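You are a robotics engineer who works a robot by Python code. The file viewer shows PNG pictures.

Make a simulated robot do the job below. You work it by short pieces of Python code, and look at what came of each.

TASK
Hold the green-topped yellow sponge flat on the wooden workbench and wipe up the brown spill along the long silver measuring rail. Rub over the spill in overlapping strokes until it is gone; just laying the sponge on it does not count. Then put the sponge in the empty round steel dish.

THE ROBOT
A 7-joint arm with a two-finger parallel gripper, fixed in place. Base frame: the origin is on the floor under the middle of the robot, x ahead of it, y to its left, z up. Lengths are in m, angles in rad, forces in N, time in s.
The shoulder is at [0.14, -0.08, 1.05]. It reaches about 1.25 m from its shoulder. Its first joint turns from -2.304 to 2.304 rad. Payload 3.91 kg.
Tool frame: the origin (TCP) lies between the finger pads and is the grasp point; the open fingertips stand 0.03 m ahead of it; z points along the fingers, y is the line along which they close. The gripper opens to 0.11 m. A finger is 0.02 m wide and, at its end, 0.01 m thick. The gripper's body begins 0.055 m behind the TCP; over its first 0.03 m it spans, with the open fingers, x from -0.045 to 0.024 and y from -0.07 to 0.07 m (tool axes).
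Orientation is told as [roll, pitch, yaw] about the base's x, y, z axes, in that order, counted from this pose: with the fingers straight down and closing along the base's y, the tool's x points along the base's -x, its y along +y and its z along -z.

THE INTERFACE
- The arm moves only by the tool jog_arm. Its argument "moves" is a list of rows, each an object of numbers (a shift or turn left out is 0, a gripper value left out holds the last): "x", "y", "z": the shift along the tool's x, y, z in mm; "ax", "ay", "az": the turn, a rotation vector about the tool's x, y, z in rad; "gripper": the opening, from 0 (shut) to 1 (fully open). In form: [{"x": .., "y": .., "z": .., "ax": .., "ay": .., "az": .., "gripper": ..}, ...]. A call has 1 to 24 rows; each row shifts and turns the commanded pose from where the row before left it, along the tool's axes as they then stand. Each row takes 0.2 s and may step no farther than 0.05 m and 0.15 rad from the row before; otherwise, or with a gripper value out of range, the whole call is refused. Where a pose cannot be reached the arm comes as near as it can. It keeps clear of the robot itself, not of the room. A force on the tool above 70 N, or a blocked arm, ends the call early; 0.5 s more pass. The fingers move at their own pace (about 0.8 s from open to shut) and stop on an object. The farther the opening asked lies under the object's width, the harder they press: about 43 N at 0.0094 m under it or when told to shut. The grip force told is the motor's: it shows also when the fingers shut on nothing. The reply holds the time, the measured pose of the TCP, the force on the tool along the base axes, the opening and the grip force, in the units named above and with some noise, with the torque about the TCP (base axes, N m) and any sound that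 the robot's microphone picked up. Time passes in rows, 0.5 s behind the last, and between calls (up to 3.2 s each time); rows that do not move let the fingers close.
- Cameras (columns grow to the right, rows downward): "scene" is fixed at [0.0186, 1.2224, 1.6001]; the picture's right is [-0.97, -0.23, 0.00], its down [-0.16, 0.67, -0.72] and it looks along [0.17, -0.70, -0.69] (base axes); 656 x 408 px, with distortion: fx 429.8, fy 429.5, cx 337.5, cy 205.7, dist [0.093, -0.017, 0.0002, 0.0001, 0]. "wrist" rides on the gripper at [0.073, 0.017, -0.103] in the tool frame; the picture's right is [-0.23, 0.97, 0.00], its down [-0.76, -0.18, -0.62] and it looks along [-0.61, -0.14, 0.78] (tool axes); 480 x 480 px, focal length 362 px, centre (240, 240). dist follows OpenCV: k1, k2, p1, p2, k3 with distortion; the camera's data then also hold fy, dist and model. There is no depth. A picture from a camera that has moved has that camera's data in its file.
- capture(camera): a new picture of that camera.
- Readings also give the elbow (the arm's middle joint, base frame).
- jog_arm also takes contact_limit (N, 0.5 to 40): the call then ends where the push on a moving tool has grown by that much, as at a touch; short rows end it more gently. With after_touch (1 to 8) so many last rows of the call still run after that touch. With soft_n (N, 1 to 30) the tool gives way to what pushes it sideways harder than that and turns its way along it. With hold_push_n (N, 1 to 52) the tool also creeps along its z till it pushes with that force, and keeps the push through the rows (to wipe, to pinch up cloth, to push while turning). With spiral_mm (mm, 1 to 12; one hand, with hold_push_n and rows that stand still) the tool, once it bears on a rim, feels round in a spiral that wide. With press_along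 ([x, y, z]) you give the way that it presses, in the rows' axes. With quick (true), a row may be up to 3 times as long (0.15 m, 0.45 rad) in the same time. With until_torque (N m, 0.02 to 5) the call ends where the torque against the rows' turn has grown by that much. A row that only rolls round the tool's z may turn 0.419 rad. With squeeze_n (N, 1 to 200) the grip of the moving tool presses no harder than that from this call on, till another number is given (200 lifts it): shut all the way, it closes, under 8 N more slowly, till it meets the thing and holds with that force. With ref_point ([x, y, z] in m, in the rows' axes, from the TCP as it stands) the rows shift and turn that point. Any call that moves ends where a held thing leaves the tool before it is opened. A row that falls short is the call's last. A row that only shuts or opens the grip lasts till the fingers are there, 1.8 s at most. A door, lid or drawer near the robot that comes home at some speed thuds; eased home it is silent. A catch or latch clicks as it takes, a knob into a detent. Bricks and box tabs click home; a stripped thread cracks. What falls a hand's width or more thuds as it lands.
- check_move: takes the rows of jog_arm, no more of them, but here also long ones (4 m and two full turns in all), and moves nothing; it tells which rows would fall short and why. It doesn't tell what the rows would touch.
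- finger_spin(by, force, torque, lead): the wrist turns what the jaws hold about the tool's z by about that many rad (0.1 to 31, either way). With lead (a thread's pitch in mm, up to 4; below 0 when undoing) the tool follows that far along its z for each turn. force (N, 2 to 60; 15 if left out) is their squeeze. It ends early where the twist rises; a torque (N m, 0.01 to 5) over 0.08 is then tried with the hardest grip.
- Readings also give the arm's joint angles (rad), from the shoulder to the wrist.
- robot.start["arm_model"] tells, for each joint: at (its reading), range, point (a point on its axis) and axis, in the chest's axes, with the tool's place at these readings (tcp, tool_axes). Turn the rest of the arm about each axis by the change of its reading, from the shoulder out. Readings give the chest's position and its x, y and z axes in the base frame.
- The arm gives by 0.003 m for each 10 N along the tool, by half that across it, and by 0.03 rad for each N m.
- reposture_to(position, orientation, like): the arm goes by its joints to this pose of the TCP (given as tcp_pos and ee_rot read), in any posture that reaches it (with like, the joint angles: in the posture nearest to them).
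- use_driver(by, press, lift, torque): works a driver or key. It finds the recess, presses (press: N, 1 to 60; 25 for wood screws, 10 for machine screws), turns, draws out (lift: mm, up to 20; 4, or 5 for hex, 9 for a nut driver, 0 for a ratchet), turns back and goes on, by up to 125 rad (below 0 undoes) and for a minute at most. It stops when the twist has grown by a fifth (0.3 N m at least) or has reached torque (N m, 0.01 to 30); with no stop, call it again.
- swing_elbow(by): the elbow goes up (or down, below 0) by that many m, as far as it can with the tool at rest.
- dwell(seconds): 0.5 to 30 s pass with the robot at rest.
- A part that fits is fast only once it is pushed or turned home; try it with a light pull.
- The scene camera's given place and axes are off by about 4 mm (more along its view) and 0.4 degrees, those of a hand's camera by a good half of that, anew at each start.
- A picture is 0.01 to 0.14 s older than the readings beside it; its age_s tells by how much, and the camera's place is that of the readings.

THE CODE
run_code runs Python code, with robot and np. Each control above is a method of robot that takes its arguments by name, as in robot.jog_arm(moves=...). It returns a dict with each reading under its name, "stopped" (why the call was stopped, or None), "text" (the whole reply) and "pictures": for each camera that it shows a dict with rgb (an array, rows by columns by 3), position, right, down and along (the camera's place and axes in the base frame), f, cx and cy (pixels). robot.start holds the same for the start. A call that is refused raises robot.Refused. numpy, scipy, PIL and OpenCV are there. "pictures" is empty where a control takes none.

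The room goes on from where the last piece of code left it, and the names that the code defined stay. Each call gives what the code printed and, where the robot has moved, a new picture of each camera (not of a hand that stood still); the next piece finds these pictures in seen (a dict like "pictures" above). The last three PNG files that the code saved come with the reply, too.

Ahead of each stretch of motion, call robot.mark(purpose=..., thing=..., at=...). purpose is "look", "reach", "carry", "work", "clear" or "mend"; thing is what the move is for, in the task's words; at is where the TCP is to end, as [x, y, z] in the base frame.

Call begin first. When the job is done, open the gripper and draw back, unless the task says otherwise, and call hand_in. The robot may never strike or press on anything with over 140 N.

Request:
begin()

```text
The code runs in /workdir/runs/start0.
clock: 0.0
tcp_pos: [-0.1644, 0.5462, 1.1202]
ee_rot: [0.0, -0.001, 0.001]
force: [-0.1, -0.7, 0.6]
moment: [-0.03, 0.03, -0.03]
opening: 0.11
grip_force: 0.1
joint angles: [-1.656, 0.414, 0.475, 1.714, -0.211, 1.065, 2.201]
elbow: [0.0966, 0.1709, 1.5295]
chest position: [0.1399, -0.0001, 1.0492]
chest axes: [[1.0, 0.0, 0.0], [0.0, 1.0, 0.0], [0.0, 0.0, 1.0]]
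at 0 s; pictures: scene, wrist
```

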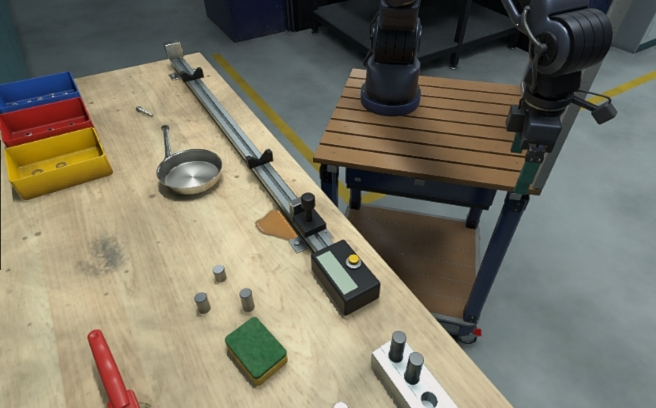

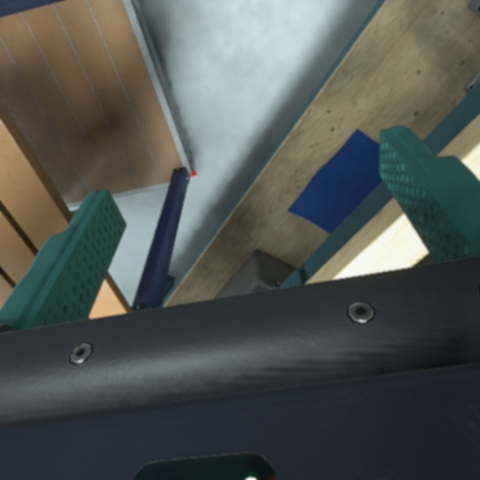

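```python
import cv2, json
from PIL import Image
S=robot.start
print({k:v for k,v in S.items() if k not in('pictures',)})
for c,p in S['pictures'].items():
    print(c,{k:v for k,v in p.items() if k!='rgb'})
im=S['pictures']['scene']['rgb']
Image.fromarray(im).resize((1640,1020),Image.LANCZOS).save('a.png')
Image.fromarray(im[170:408,180:460]).resize((1400,1190),Image.LANCZOS).save('b.png')
```

```text
{'stopped': None, 'text': 'clock: 0.0\ntcp_pos: [-0.1644, 0.5462, 1.1202]\nee_rot: [0.0, -0.001, 0.001]\nforce: [-0.1, -0.7, 0.6]\nmoment: [-0.03, 0.03, -0.03]\nopening: 0.11\ngrip_force: 0.1\njoint angles: [-1.656, 0.414, 0.475, 1.714, -0.211, 1.065, 2.201]\nelbow: [0.0966, 0.1709, 1.5295]\nchest position: [0.1399, -0.0001, 1.0492]\nchest axes: [[1.0, 0.0, 0.0], [0.0, 1.0, 0.0], [0.0, 0.0, 1.0]]', 'clock': 0.0, 'tcp_pos': [-0.1644, 0.5462, 1.1202], 'ee_rot': [0.0, -0.001, 0.001], 'force': [-0.1, -0.7, 0.6], 'moment': [-0.03, 0.03, -0.03], 'opening': 0.11, 'grip_force': 0.1, 'joint angles': [-1.656, 0.414, 0.475, 1.714, -0.211, 1.065, 2.201], 'elbow': [0.0966, 0.1709, 1.5295], 'chest position': [0.1399, -0.0001, 1.0492], 'chest axes': [[1.0, 0.0, 0.0], [0.0, 1.0, 0.0], [0.0, 0.0, 1.0]], 'arm_model': {'at': [-1.65667, 0.41382, 0.4756, 1.71356, -0.21188, 1.06535, 2.20121], 'range': [[-2.25147, 2.25147], [-1.46608, 2.05949], [-2.56563, 2.56563], [0.03491, 2.56563], [-2.86234, 2.86234], [-2.00713, 2.00713], [-3.00197, 3.00197]], 'point': [[0.0, -0.08, -0.1698], [0.0, -0.08, 0.0002], [-0.0056, -0.015, 0.1487], [-0.0421, 0.171, 0.4794], [-0.1293, 0.3065, 0.4402], [-0.3043, 0.5464, 0.2759], [-0.3044, 0.5465, 0.2059]], 'axis': [[0.0, 0.0, -1.0], [-0.9963, -0.0857, 0.0], [-0.0345, 0.4005, 0.9156], [-0.8498, -0.4939, 0.1841], [-0.5157, 0.707, -0.484], [-0.8079, -0.5893, 0.0], [-0.0001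, 0.0002, -1.0]], 'slides': [False, False, False, False, False, False, False], 'tcp': [-0.3044, 0.5465, 0.0709], 'tool_axes': [[-1.0, 0.0001, 0.0001], [0.0001, 1.0, 0.0002], [-0.0001, 0.0002, -1.0]]}}
scene {'position': array([0.0186, 1.2224, 1.6001]), 'right': array([-0.973 , -0.2308,  0.    ]), 'down': array([-0.1594,  0.6721, -0.7231]), 'along': array([ 0.1669, -0.7036, -0.6907]), 'f': 429.8, 'cx': 337.5, 'cy': 205.7, 'fy': 429.5, 'dist': array([ 0.093 , -0.017 ,  0.0002,  0.0001,  0.    ]), 'model': 'radial', 'age_s': 0.057}
wrist {'position': array([-0.2372,  0.5641,  1.2241]), 'right': array([ 0.2277,  0.9737, -0.0013]), 'down': array([ 0.761 , -0.1771,  0.6242]), 'along': array([ 0.6076, -0.143 , -0.7813]), 'f': 362.1, 'cx': 240.0, 'cy': 240.0, 'age_s': 0.028}
at 0 s; pictures: a.png, b.png
```

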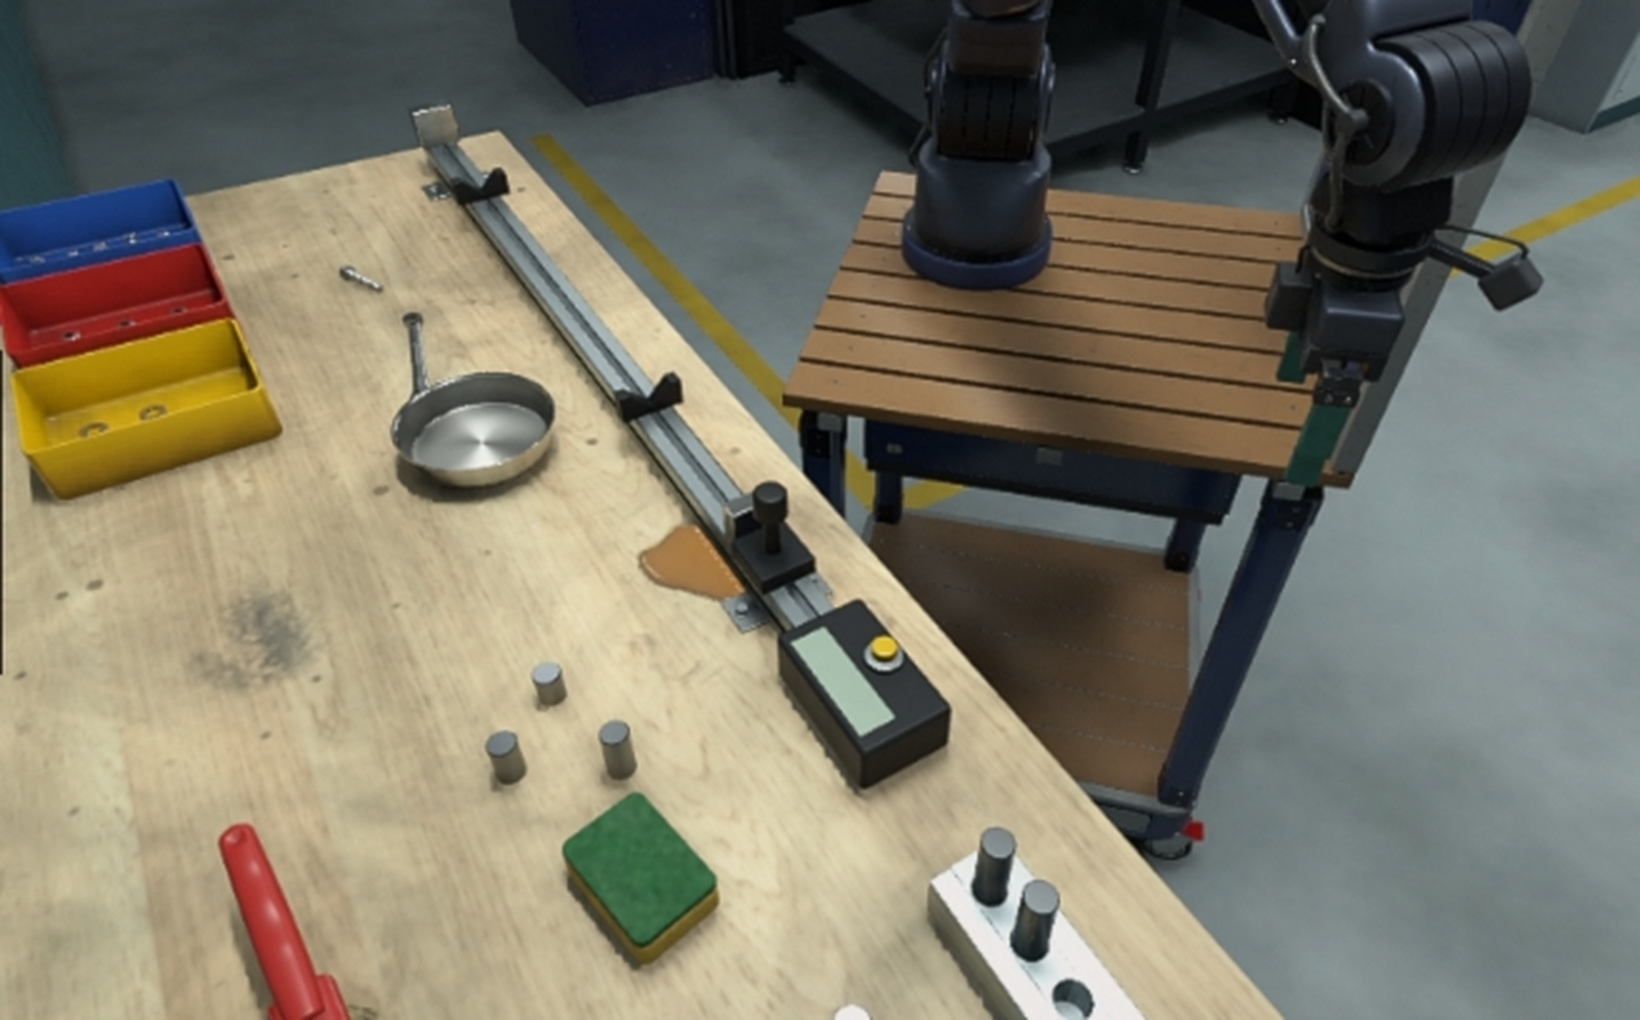

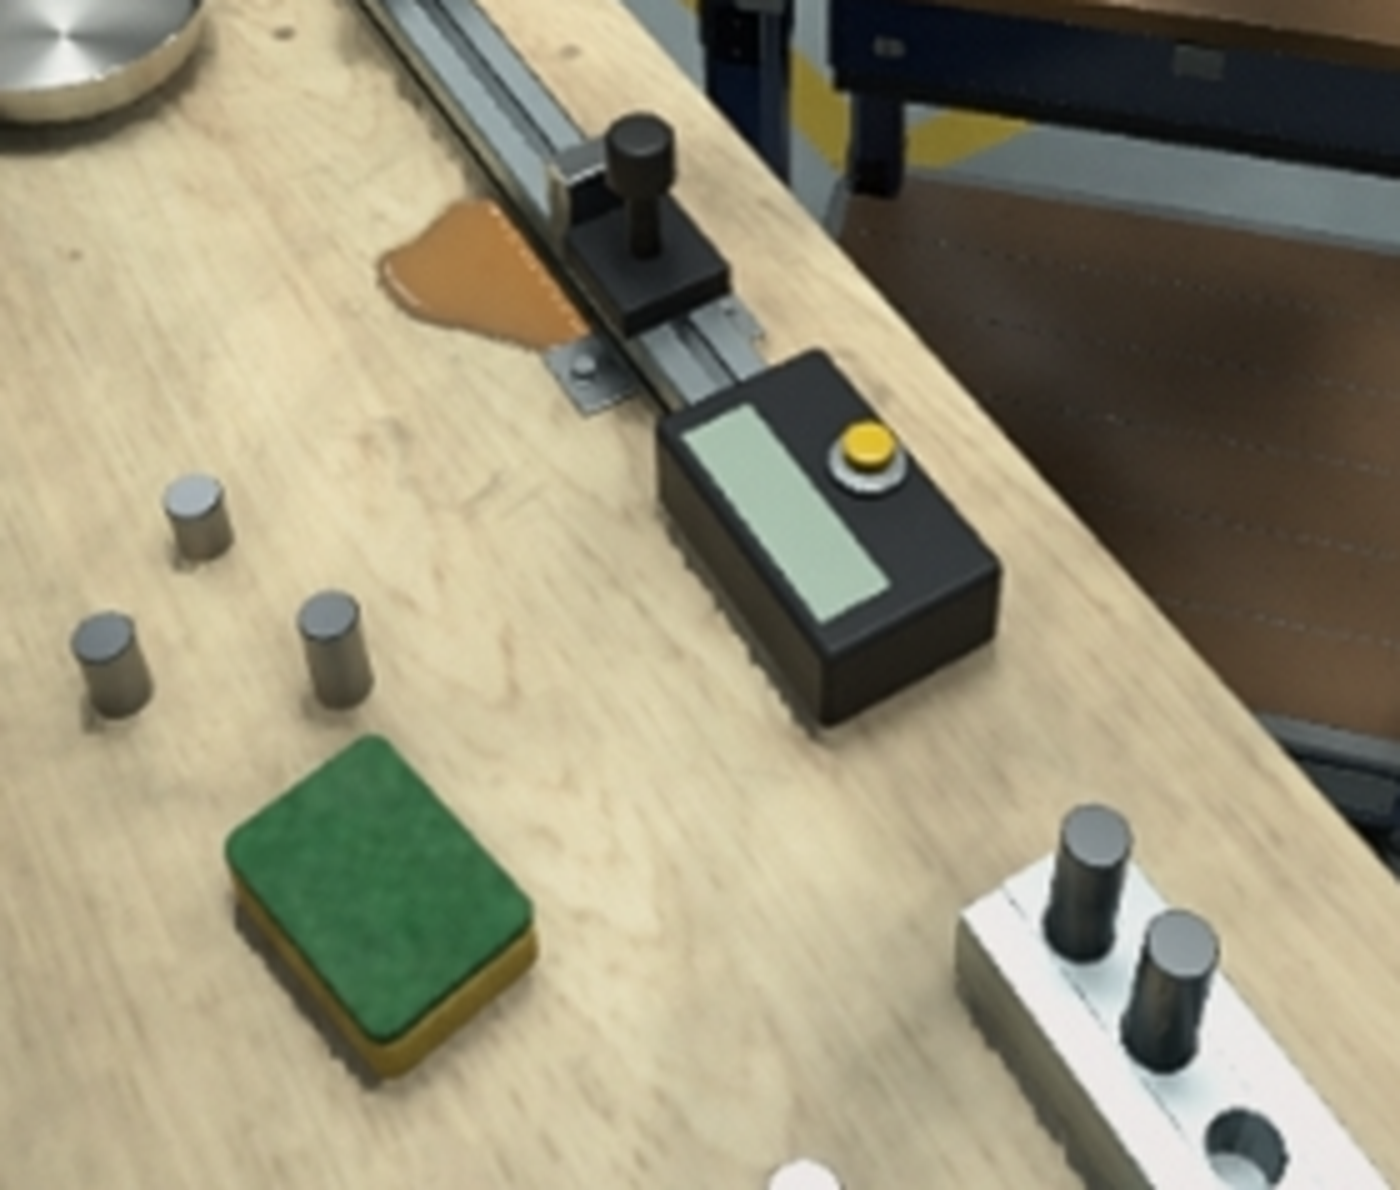

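```python
from scipy.spatial.transform import Rotation as Rot
def ray(p,u,v):
    if 'dist' in p and p.get('dist') is not None:
        K=np.array([[p['f'],0,p['cx']],[0,p.get('fy',p['f']),p['cy']],[0,0,1]])
        x,y=cv2.undistortPoints(np.array([[[u,v]]],float),K,np.array(p['dist']))[0,0]
    else: x,y=(u-p['cx'])/p['f'],(v-p['cy'])/p['f']
    d=np.array(p['right'])*x+np.array(p['down'])*y+np.array(p['along'])
    return np.array(p['position']),d/np.linalg.norm(d)
def onz(p,u,v,z):
    o,d=ray(p,u,v); return o+d*(z-o[2])/d[2]
def proj(p,P):
    P=np.atleast_2d(P)-np.array(p['position'])
    M=np.array([p['right'],p['down'],p['along']]); c=P@M.T
    x,y=c[:,0]/c[:,2],c[:,1]/c[:,2]
    if p.get('dist') is not None:
        k1,k2,p1,p2,k3=p['dist']; r=x*x+y*y; g=1+k1*r+k2*r*r+k3*r**3
        x,y=x*g+2*p1*x*y+p2*(r+2*x*x), y*g+p1*(r+2*y*y)+2*p2*x*y
    return np.stack([p['f']*x+p['cx'],p.get('fy',p['f'])*y+p['cy']],1)
def tri(*rs):
    A=np.zeros((3,3));b=np.zeros(3)
    for o,d in rs:
        M=np.eye(3)-np.outer(d,d);A+=M;b+=M@o
    P=np.linalg.solve(A,b)
    return P,[np.linalg.norm(np.cross(P-o,d)) for o,d in rs]
def avg(cam,n=8):
    ps=[robot.capture(camera=cam)['pictures'][cam] for i in range(n)]
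    p=dict(ps[0]); p['rgb']=np.mean([q['rgb'] for q in ps],0).round().astype(np.uint8)
    for k in('position','right','down','along'): p[k]=np.mean([q[k] for q in ps],0)
    return p
def crop(p,x0,y0,x1,y1,s,name,grid=10):
    im=cv2.resize(p['rgb'][y0:y1,x0:x1],None,fx=s,fy=s,interpolation=cv2.INTER_CUBIC).copy()
    if grid:
      for x in range((x0//grid+1)*grid,x1,grid):
        X=int((x-x0+.5)*s); cv2.line(im,(X,0),(X,8),(255,0,0),1); cv2.putText(im,str(x),(X-12,22),0,.4,(255,0,0),1)
        for y in range((y0//grid+1)*grid,y1,grid): cv2.circle(im,(X,int((y-y0+.5)*s)),1,(255,0,0),-1)
      for y in range((y0//grid+1)*grid,y1,grid):
        Y=int((y-y0+.5)*s); cv2.line(im,(0,Y),(8,Y),(255,0,0),1); cv2.putText(im,str(y),(10,Y+4),0,.4,(255,0,0),1)
    Image.fromarray(im).save(name)
sc0=avg('scene'); w0=avg('wrist')
crop(w0,270,120,480,300,5,'a.png')
crop(sc0,210,180,340,280,10,'b.png')
crop(sc0,180,255,310,400,8,'c.png')
```

```text
at 0 s; pictures: a.png, b.png, c.png
```

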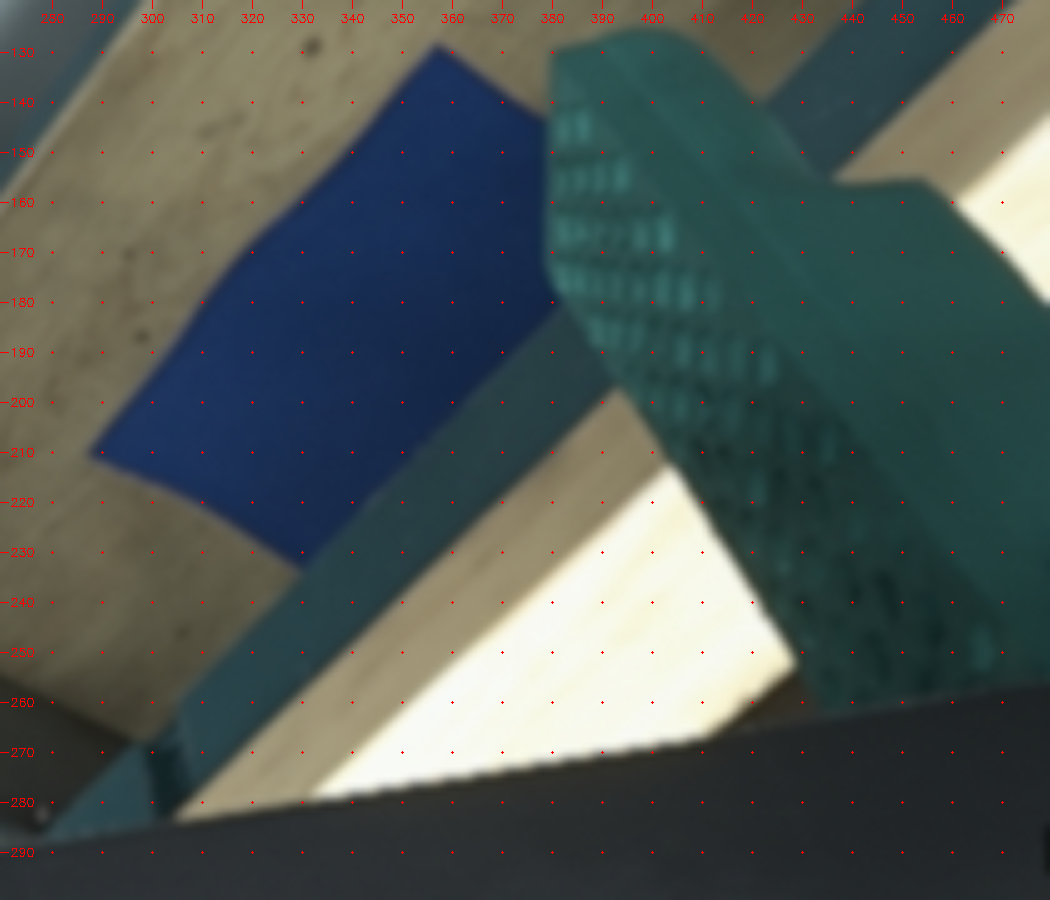

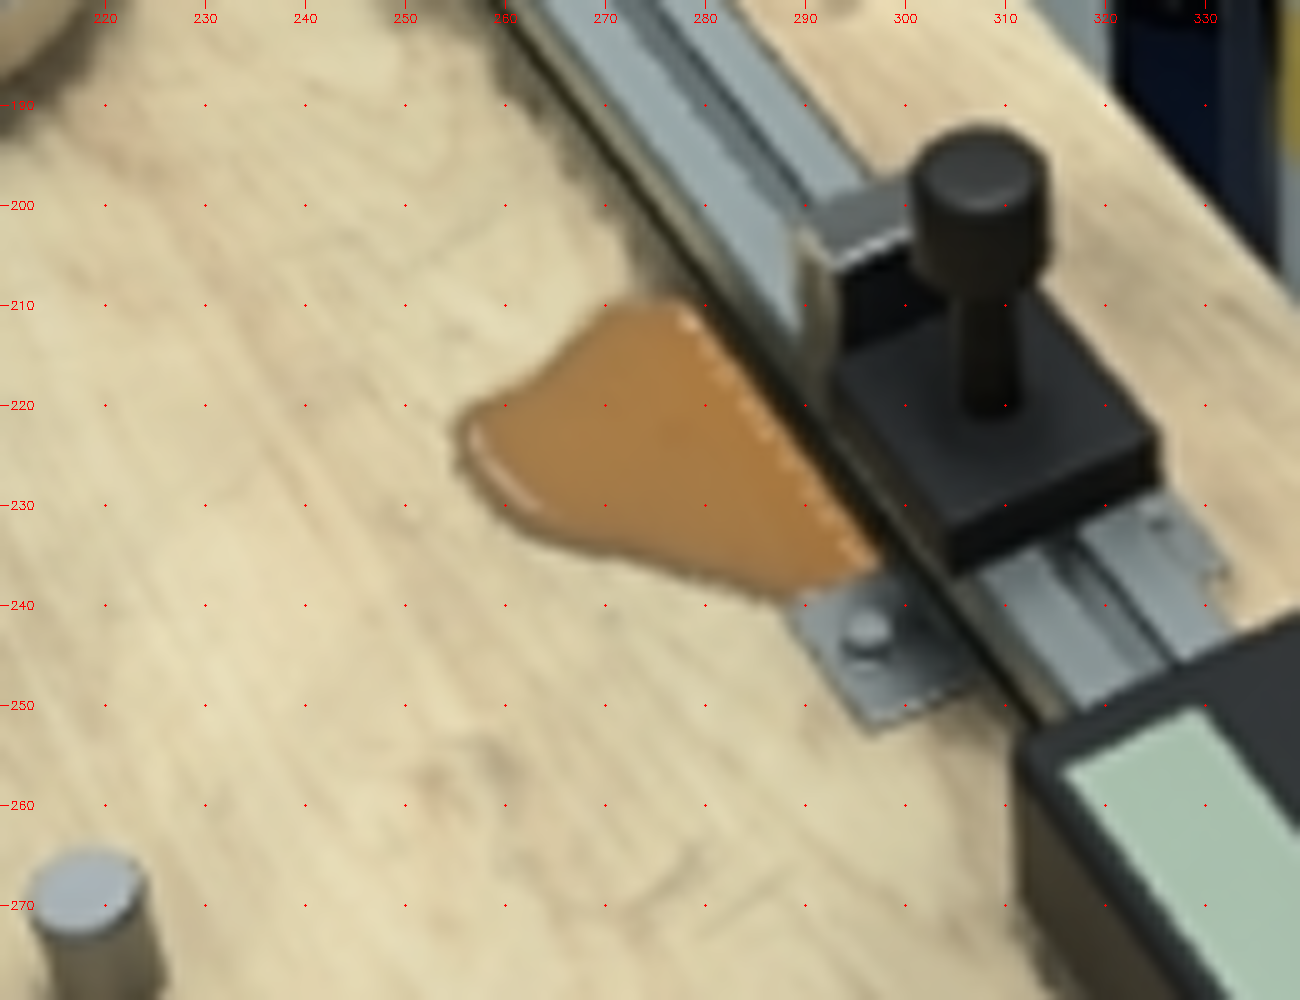

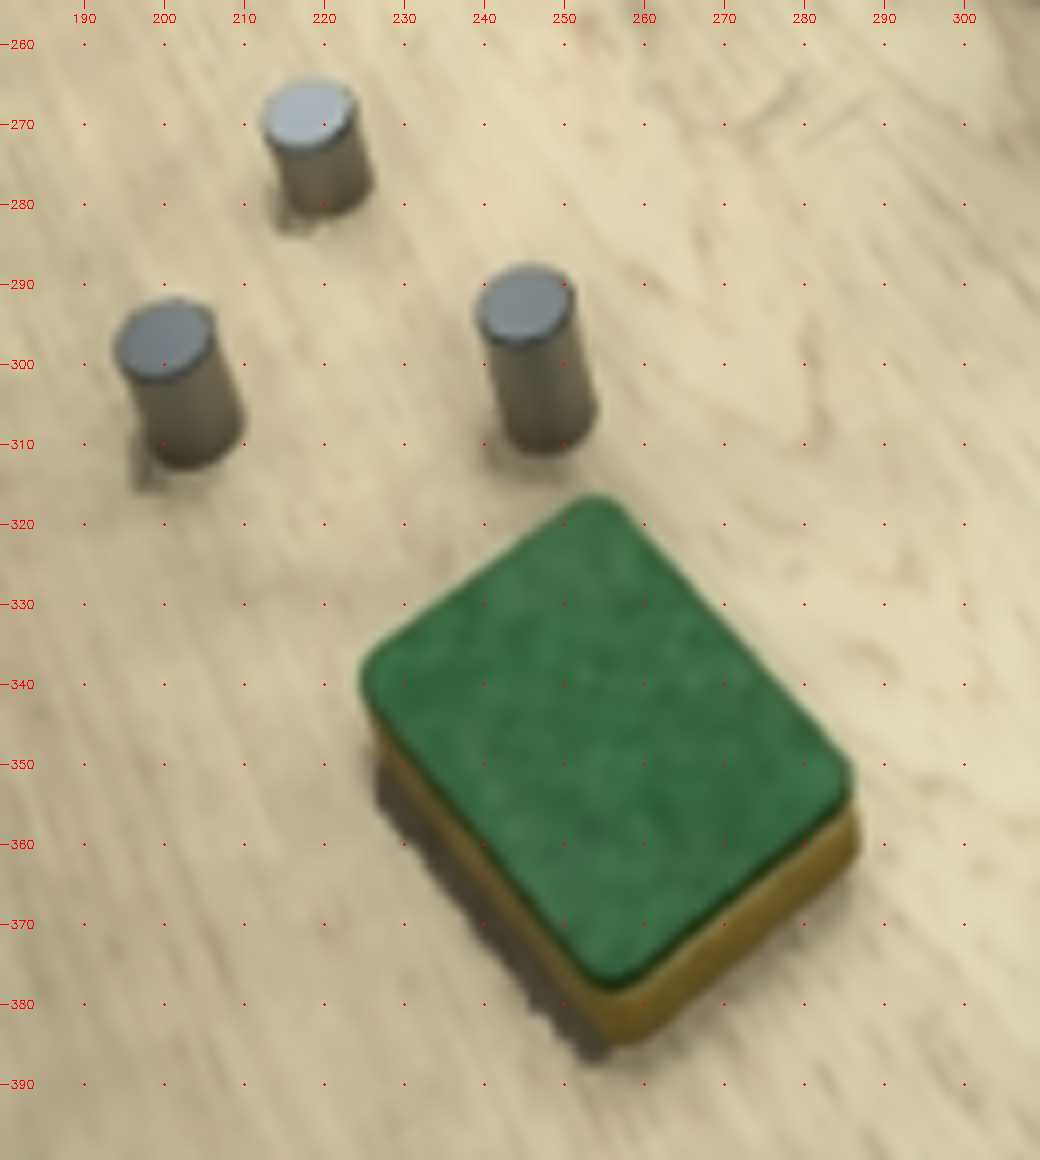

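```python
def plane(p,a,b):
    o,d1=ray(p,*a);_,d2=ray(p,*b);n=np.cross(d1,d2);n/=np.linalg.norm(n);return o,n
o,n=plane(sc0,(499/2.5-.3,131/2.5-.3),(1282/2.5-.3,1019/2.5-.3))
for uv in [(332,278.5),(403,213),(479,142.5)]:
    a,d=ray(w0,*uv); print(a+d*((o-a)@n)/(d@n))
def top(p,z,x0,x1,y0,y1,res,name,step=0.05):
    xs=np.arange(x0,x1,res);ys=np.arange(y1,y0,-res)
    X,Y=np.meshgrid(xs,ys);uv=proj(p,np.stack([X.ravel(),Y.ravel(),np.full(X.size,z)],1)).astype(np.float32)
    im=cv2.remap(p['rgb'],uv[:,0].reshape(X.shape),uv[:,1].reshape(X.shape),cv2.INTER_CUBIC)
    raw=im.copy()
    for x in np.arange(np.ceil(x0/step)*step,x1,step):
        c=int(round((x-x0)/res));cv2.putText(im,'%.2f'%x,(c-15,14),0,.45,(255,0,0),1)
        for y in np.arange(np.ceil(y0/step)*step,y1,step):
            r=int(round((y1-y)/res));cv2.drawMarker(im,(c,r),(255,0,0),0,6)
            cv2.putText(im,'%.2f'%y,(0,r+4),0,.45,(255,0,0),1)
    Image.fromarray(im).save(name);return raw
```

```text
[0.10164798 0.60294462 0.8993725 ]
[0.01933624 0.68523793 0.89882233]
[-0.04750209  0.75187141  0.89812736]
at 0 s; pictures: none, as the robot has not moved
```

```python
ZT=0.90
_=top(sc0,ZT,-0.15,0.9,-0.05,1.1,0.001,'a.png')
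_=top(sc0,ZT+0.03,0.05,0.3,0.75,1.0,0.00025,'b.png',0.02)
_=top(sc0,ZT,0.1,0.35,0.53,0.78,0.00025,'c.png',0.02)
```

```text
at 0 s; pictures: a.png, b.png, c.png
```

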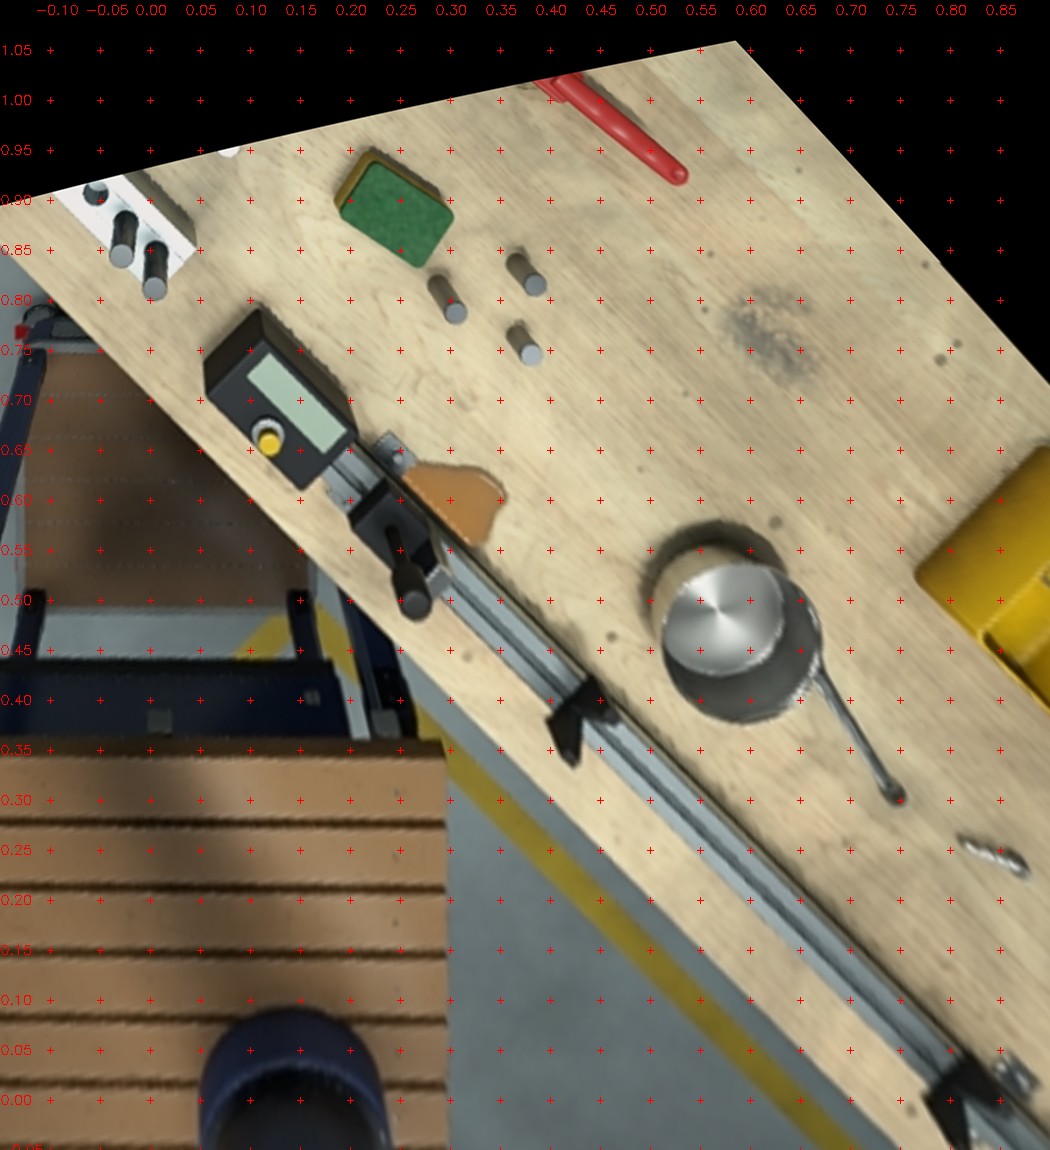

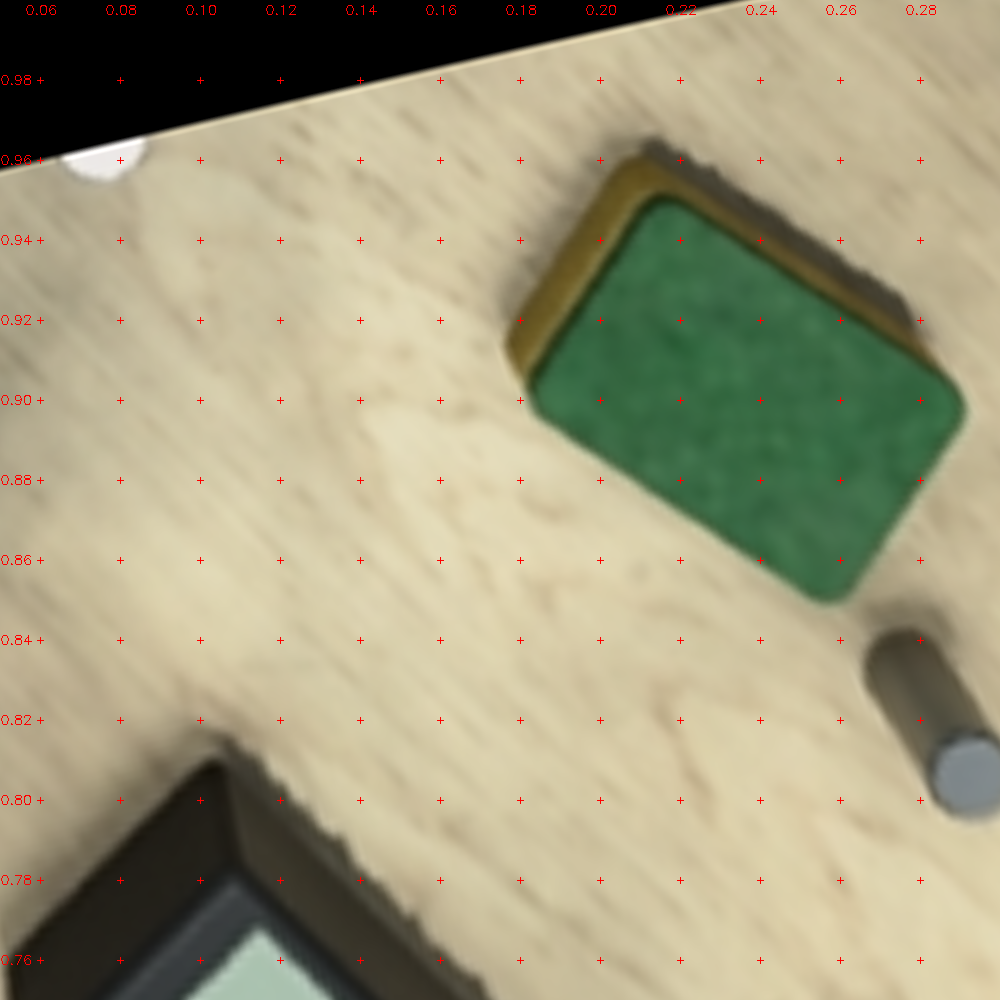

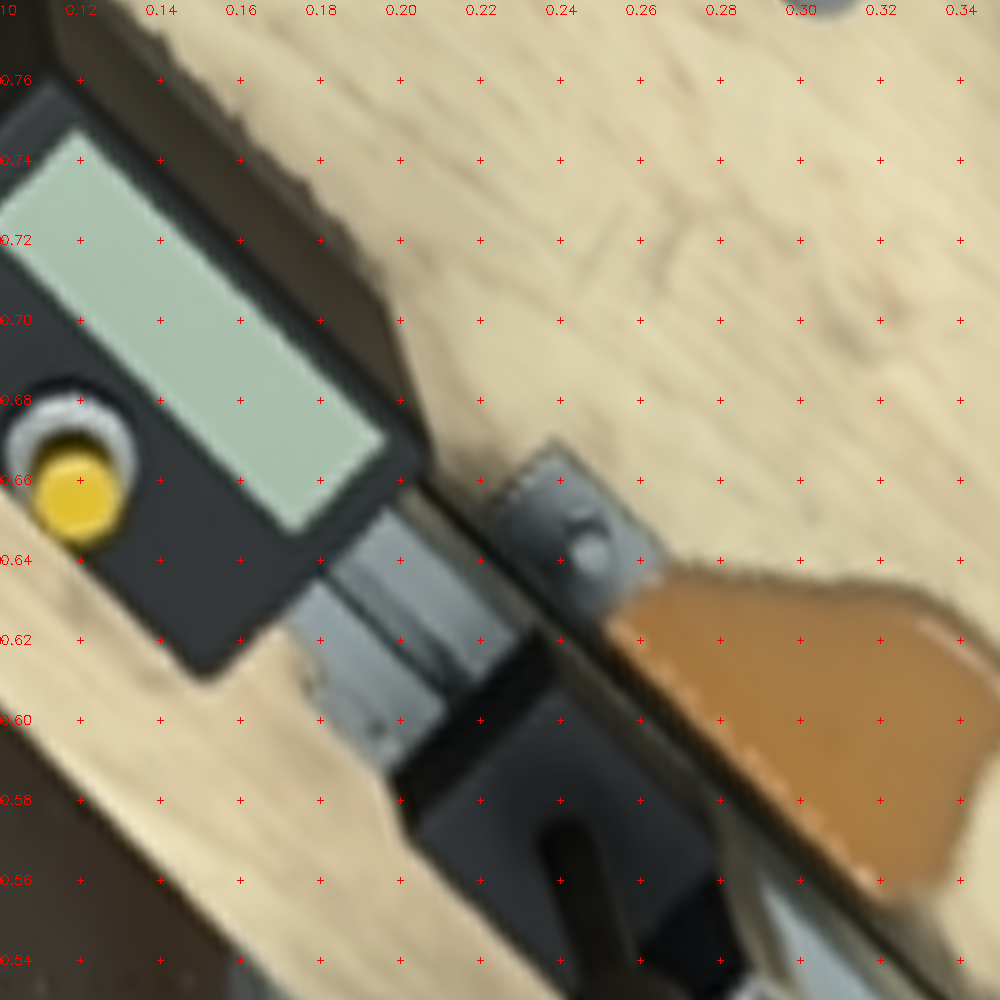

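```python
print(proj(sc0,w0['position']), proj(sc0,w0['position']+[0,0,-0.02]))
print('tips',proj(sc0,[[-0.1644,0.5462+0.06,1.0902],[-0.1644,0.5462-0.06,1.0902]]))
crop(sc0,490,60,640,210,7,'a.png')
a=onz(sc0,499/2.5-.3,131/2.5-.3,ZT);b=onz(sc0,1282/2.5-.3,1019/2.5-.3,ZT)
print(a,b,np.degrees(np.arctan2(*(a-b)[[1,0]])))
th=np.arctan2(*(a-b)[[1,0]]); U=np.array([np.cos(th),np.sin(th),0]);V=np.array([-np.sin(th),np.cos(th),0]);Z=np.array([0,0,1.])
O=onz(sc0,297.7,235.7,ZT);print(O)
def uv(P): return np.round([(P-O)@U,(P-O)@V,P[2]-ZT],4)
for nm,px,hs in [('rail top near',(263.5,180),[.015,.02,.025,.03]),('rail top far',(283,180),[.015,.02,.025,.03]),('stem base',(308.5,219),[.03,.035,.04,.045]),('knob top',(307.5,196.3),[.08,.09,.1,.11,.12]),('car corner top',(304.5,232),[.03,.035,.04,.045]),('car corner far',(325,223),[.03,.035,.04,.045]),('jaw top',(293,205.5),[.05,.06,.07,.08])]:
    print(nm,[uv(onz(sc0,*px,ZT+h)) for h in hs])
for px in [(278,209),(271,210),(255,222),(258,229),(264,233.5),(287.5,240),(297,253),(307,249),(296.3,243)]: print(px,uv(onz(sc0,*px,ZT)))
crop(sc0,145,115,235,205,11,'b.png')
```

```text
[[599.20716073 121.06001221]] [[593.55082698 132.11930063]]
tips [[522.75359835 196.31214138]
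 [518.60068381 155.31137719]]
[ 0.86706013 -0.16572941  0.9       ] [-0.18021652  0.88666707  0.9       ] -45.13970904515736
[0.25075986 0.62221551 0.9       ]
rail top near [array([ 0.1951, -0.0091,  0.015 ]), array([ 0.1894, -0.0071,  0.02  ]), array([ 0.1837, -0.0052,  0.025 ]), array([ 0.1779, -0.0032,  0.03  ])]
rail top far [array([ 0.1703, -0.0498,  0.015 ]), array([ 0.1647, -0.0475,  0.02  ]), array([ 0.1592, -0.0453,  0.025 ]), array([ 0.1537, -0.043 ,  0.03  ])]
stem base [array([ 0.0061, -0.0319,  0.03  ]), array([ 0.0017, -0.0297,  0.035 ]), array([-0.0028, -0.0276,  0.04  ]), array([-0.0072, -0.0254,  0.045 ])]
knob top [array([ 0.0226, -0.0411,  0.08  ]), array([ 0.0127, -0.0363,  0.09  ]), array([ 0.0028, -0.0315,  0.1   ]), array([-0.007 , -0.0266,  0.11  ]), array([-0.0169, -0.0218,  0.12  ])]
car corner top [array([-0.0234, -0.0061,  0.03  ]), array([-0.0276, -0.0041,  0.035 ]), array([-0.0318, -0.0021,  0.04  ]), array([-0.0361, -0.0002,  0.045 ])]
car corner far [array([-0.0232, -0.0565,  0.03  ]), array([-0.0275, -0.0541,  0.035 ]), array([-0.0317, -0.0518,  0.04  ]), array([-0.0359, -0.0494,  0.045 ])]
jaw top [array([ 0.0425, -0.0143,  0.05  ]), array([ 0.0328, -0.0101,  0.06  ]), array([ 0.0231, -0.0059,  0.07  ]), array([ 0.0133, -0.0017,  0.08  ])]
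(278, 209) [ 0.0988 -0.0001  0.    ]
(271, 210) [0.1043 0.0153 0.    ]
(255, 222) [0.0877 0.0625 0.    ]
(258, 229) [ 0.0641  0.0657 -0.    ]
(264, 233.5) [0.0447 0.06   0.    ]
(287.5, 240) [0.0004 0.0247 0.    ]
(297, 253) [-0.043   0.0241  0.    ]
(307, 249) [-0.0443  0.0009  0.    ]
(296.3, 243) [-0.0173  0.0125  0.    ]
at 0 s; pictures: a.png, b.png
```

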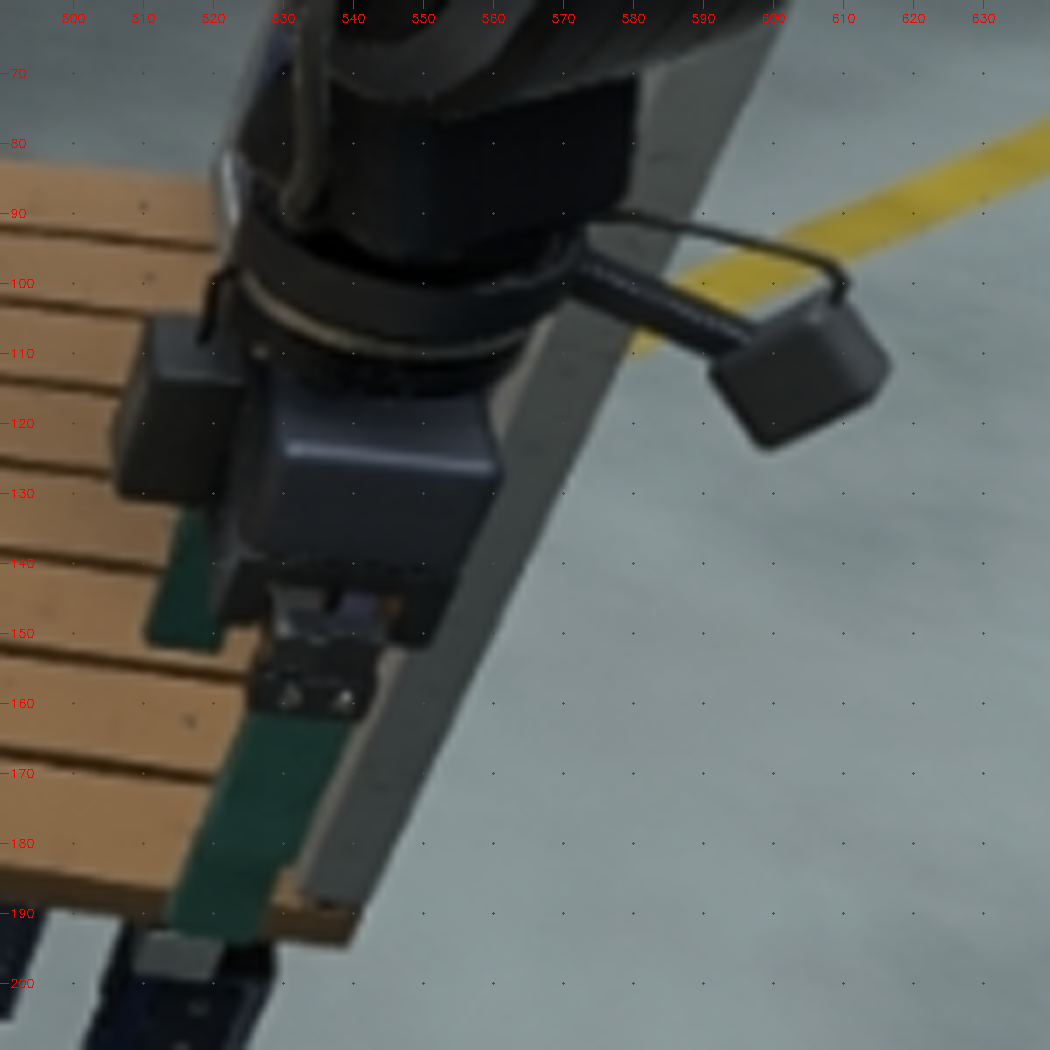

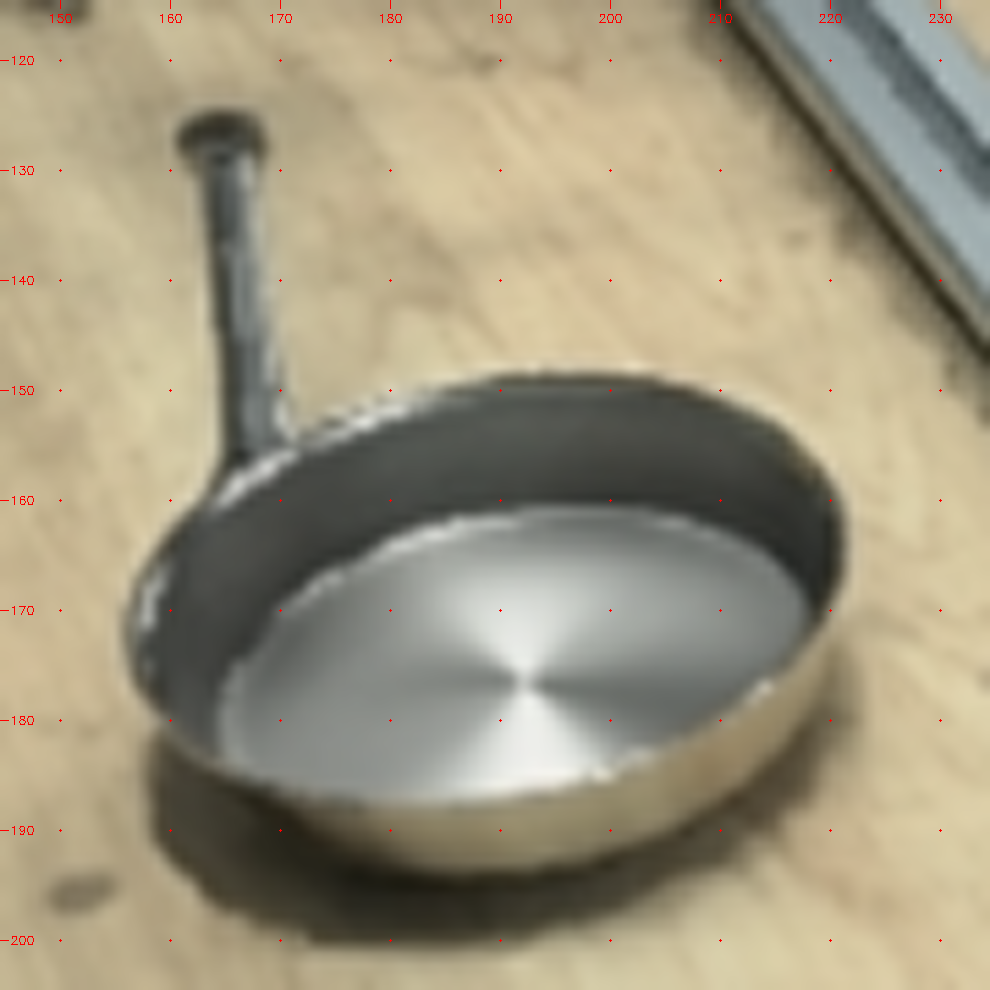

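```python
R0=np.diag([-1.,1,-1])
def Rof(rpy): return Rot.from_euler('xyz',rpy).as_matrix()@R0
def Ryaw(d): return Rof([0,0,np.radians(d)])
def state(n=4):
    rs=[robot.capture(camera='wrist') for i in range(n)]
    return np.mean([r['tcp_pos'] for r in rs],0),Rof(np.mean([r['ee_rot'] for r in rs],0))
def rows_of(P0,Ra,poses,grip=None):
    rows=[];p,R=P0,Ra
    for q,Q in poses:
        d=R.T@(q-p)*1000;w=Rot.from_matrix(R.T@Q).as_rotvec()
        r=dict(x=d[0],y=d[1],z=d[2],ax=w[0],ay=w[1],az=w[2]);r={k:float(v) for k,v in r.items()}
        if grip is not None:r['gripper']=grip
        rows.append(r);p,R=q,Q
    return rows
def ease(n,ramp=3):
    w=np.array([min(1,(i+.7)/ramp,(n-i-.3)/ramp) for i in range(n)]);return np.cumsum(w)/w.sum()
def bez(pts,ts):
    from math import comb
    n=len(pts)-1;return np.array([sum(comb(n,k)*t**k*(1-t)**(n-k)*np.array(pts[k],float) for k in range(n+1)) for t in ts])
def curve(pts,Ra,Rb,step=0.044,astep=0.13,rot=(0,1),nmin=2):
    B=bez(pts,np.linspace(0,1,200));s=np.r_[0,np.cumsum(np.linalg.norm(np.diff(B,axis=0),axis=1))]
    w=Rot.from_matrix(Ra.T@Rb).as_rotvec()
    for n in range(nmin,60):
        e=ease(n);f=np.clip((e-rot[0])/(rot[1]-rot[0]),0,1)
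        if np.diff(np.r_[0,e]).max()*s[-1]<=step and np.diff(np.r_[0,f]).max()*np.linalg.norm(w)<=astep:break
    return [(np.array([np.interp(t*s[-1],s,B[:,k]) for k in range(3)]),Ra@Rot.from_rotvec(w*g).as_matrix()) for t,g in zip(e,f)]
print(robot.capture(camera='wrist').keys())
P,R=np.array(S['tcp_pos']),Rof(S['ee_rot'])
T=np.array([0.237,0.899,1.03])
rows=rows_of(P,R,curve([P,[0.237,0.899,1.13],T],R,Ryaw(-33)))
print(len(rows),robot.check_move(moves=rows)['text'])
# later poses
W=O+U*0.08+V*0.05+Z*0.04
print(robot.check_move(moves=rows_of(P,R,[(T,Ryaw(-33)),(T-Z*0.09,Ryaw(-33)),(T,Ryaw(-33)),(W+Z*.1,Ryaw(45)),(W,Ryaw(45)),(np.array([0.57,0.49,0.95]),Ryaw(45))]))['text'])
robot.mark(purpose='reach',thing='green-topped yellow sponge',at=[0.237,0.899,0.94])
r=robot.jog_arm(moves=rows);print(r['text'])
```

```text
dict_keys(['stopped', 'text', 'taken', 'pictures'])
16 every row is in reach
every row is in reach
clock: 3.8
tcp_pos: [0.2383, 0.8989, 1.0301]
ee_rot: [0.002, 0.003, -0.579]
force: [0.2, -0.4, 0.7]
moment: [0.0, -0.02, 0.01]
opening: 0.11
grip_force: 0.1
joint angles: [-1.396, 1.03, 0.209, 0.754, -0.182, 1.368, 2.122]
elbow: [0.2178, 0.3982, 1.2905]
joints allow a turn about the tool's z of: [1.047, -5.411]
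chest position: [0.1399, -0.0, 1.0492]
chest axes: [[1.0, 0.0, 0.0], [0.0, 1.0, -0.0001], [0.0, 0.0001, 1.0]]
at 4 s; pictures: scene, wrist
```

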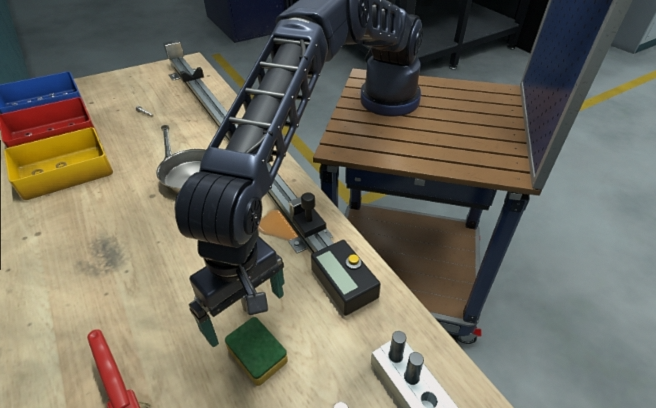

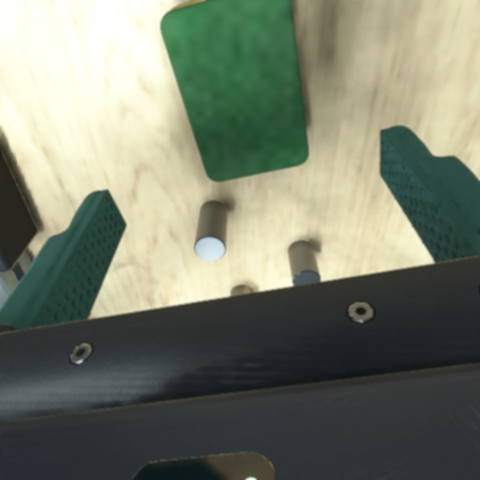

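```python
w1=avg('wrist')
def green_contour(p):
    im=p['rgb'].astype(float);g=im[...,1]-im[...,0]
    big=cv2.resize(g/ (im.sum(2)+30),None,fx=4,fy=4,interpolation=cv2.INTER_CUBIC)
    gb=cv2.resize((im[...,1]-im[...,2])/(im.sum(2)+30),None,fx=4,fy=4,interpolation=cv2.INTER_CUBIC)
    m=((big>0.07)&(gb>0.08)).astype(np.uint8)
    c=max(cv2.findContours(m,cv2.RETR_EXTERNAL,cv2.CHAIN_APPROX_NONE)[0],key=cv2.contourArea)[:,0]
    return (c+.5)/4-.5
cs,cw=green_contour(sc0),green_contour(w1)
for h in [0.92,0.925,0.93,0.935,0.94]:
    out=[]
    for p,c in((sc0,cs),(w1,cw)):
        Q=np.array([onz(p,*q,h)[:2] for q in c[::4]])*1000
        rr=cv2.minAreaRect(Q.astype(np.float32));out.append(np.round([*rr[0],*rr[1],rr[2]],1))
    print(h,*out)
print('pin',tri(ray(sc0,245.3,292.6),ray(w1,209.5,248)))
_=top(w1,0.93,0.14,0.39,0.75,1.0,0.00025,'a.png',0.02)
crop(w1,140,0,340,300,4,'b.png',20)
```

```text
0.92 [239.7 895.7  65.4  97.4  56.3] [232.3 905.6  67.2  98.8  56.4]
0.925 [238.1 898.1  64.9  96.7  56.3] [231.2 906.7  65.6  96.5  56.4]
0.93 [236.5 900.5  64.4  96.   56.3] [230.2 907.8  64.1  94.2  56.4]
0.935 [234.9 902.9  63.9  95.2  56.3] [229.1 908.8  62.5  91.8  56.4]
0.94 [233.2 905.3  63.5  94.5  56.3] [228.  909.9  60.9  89.5  56.4]
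pin (array([0.32880424, 0.75420732, 0.84381761]), [np.float64(0.0019298299295677755), np.float64(0.0019298299295679986)])
at 4 s; pictures: a.png, b.png
```

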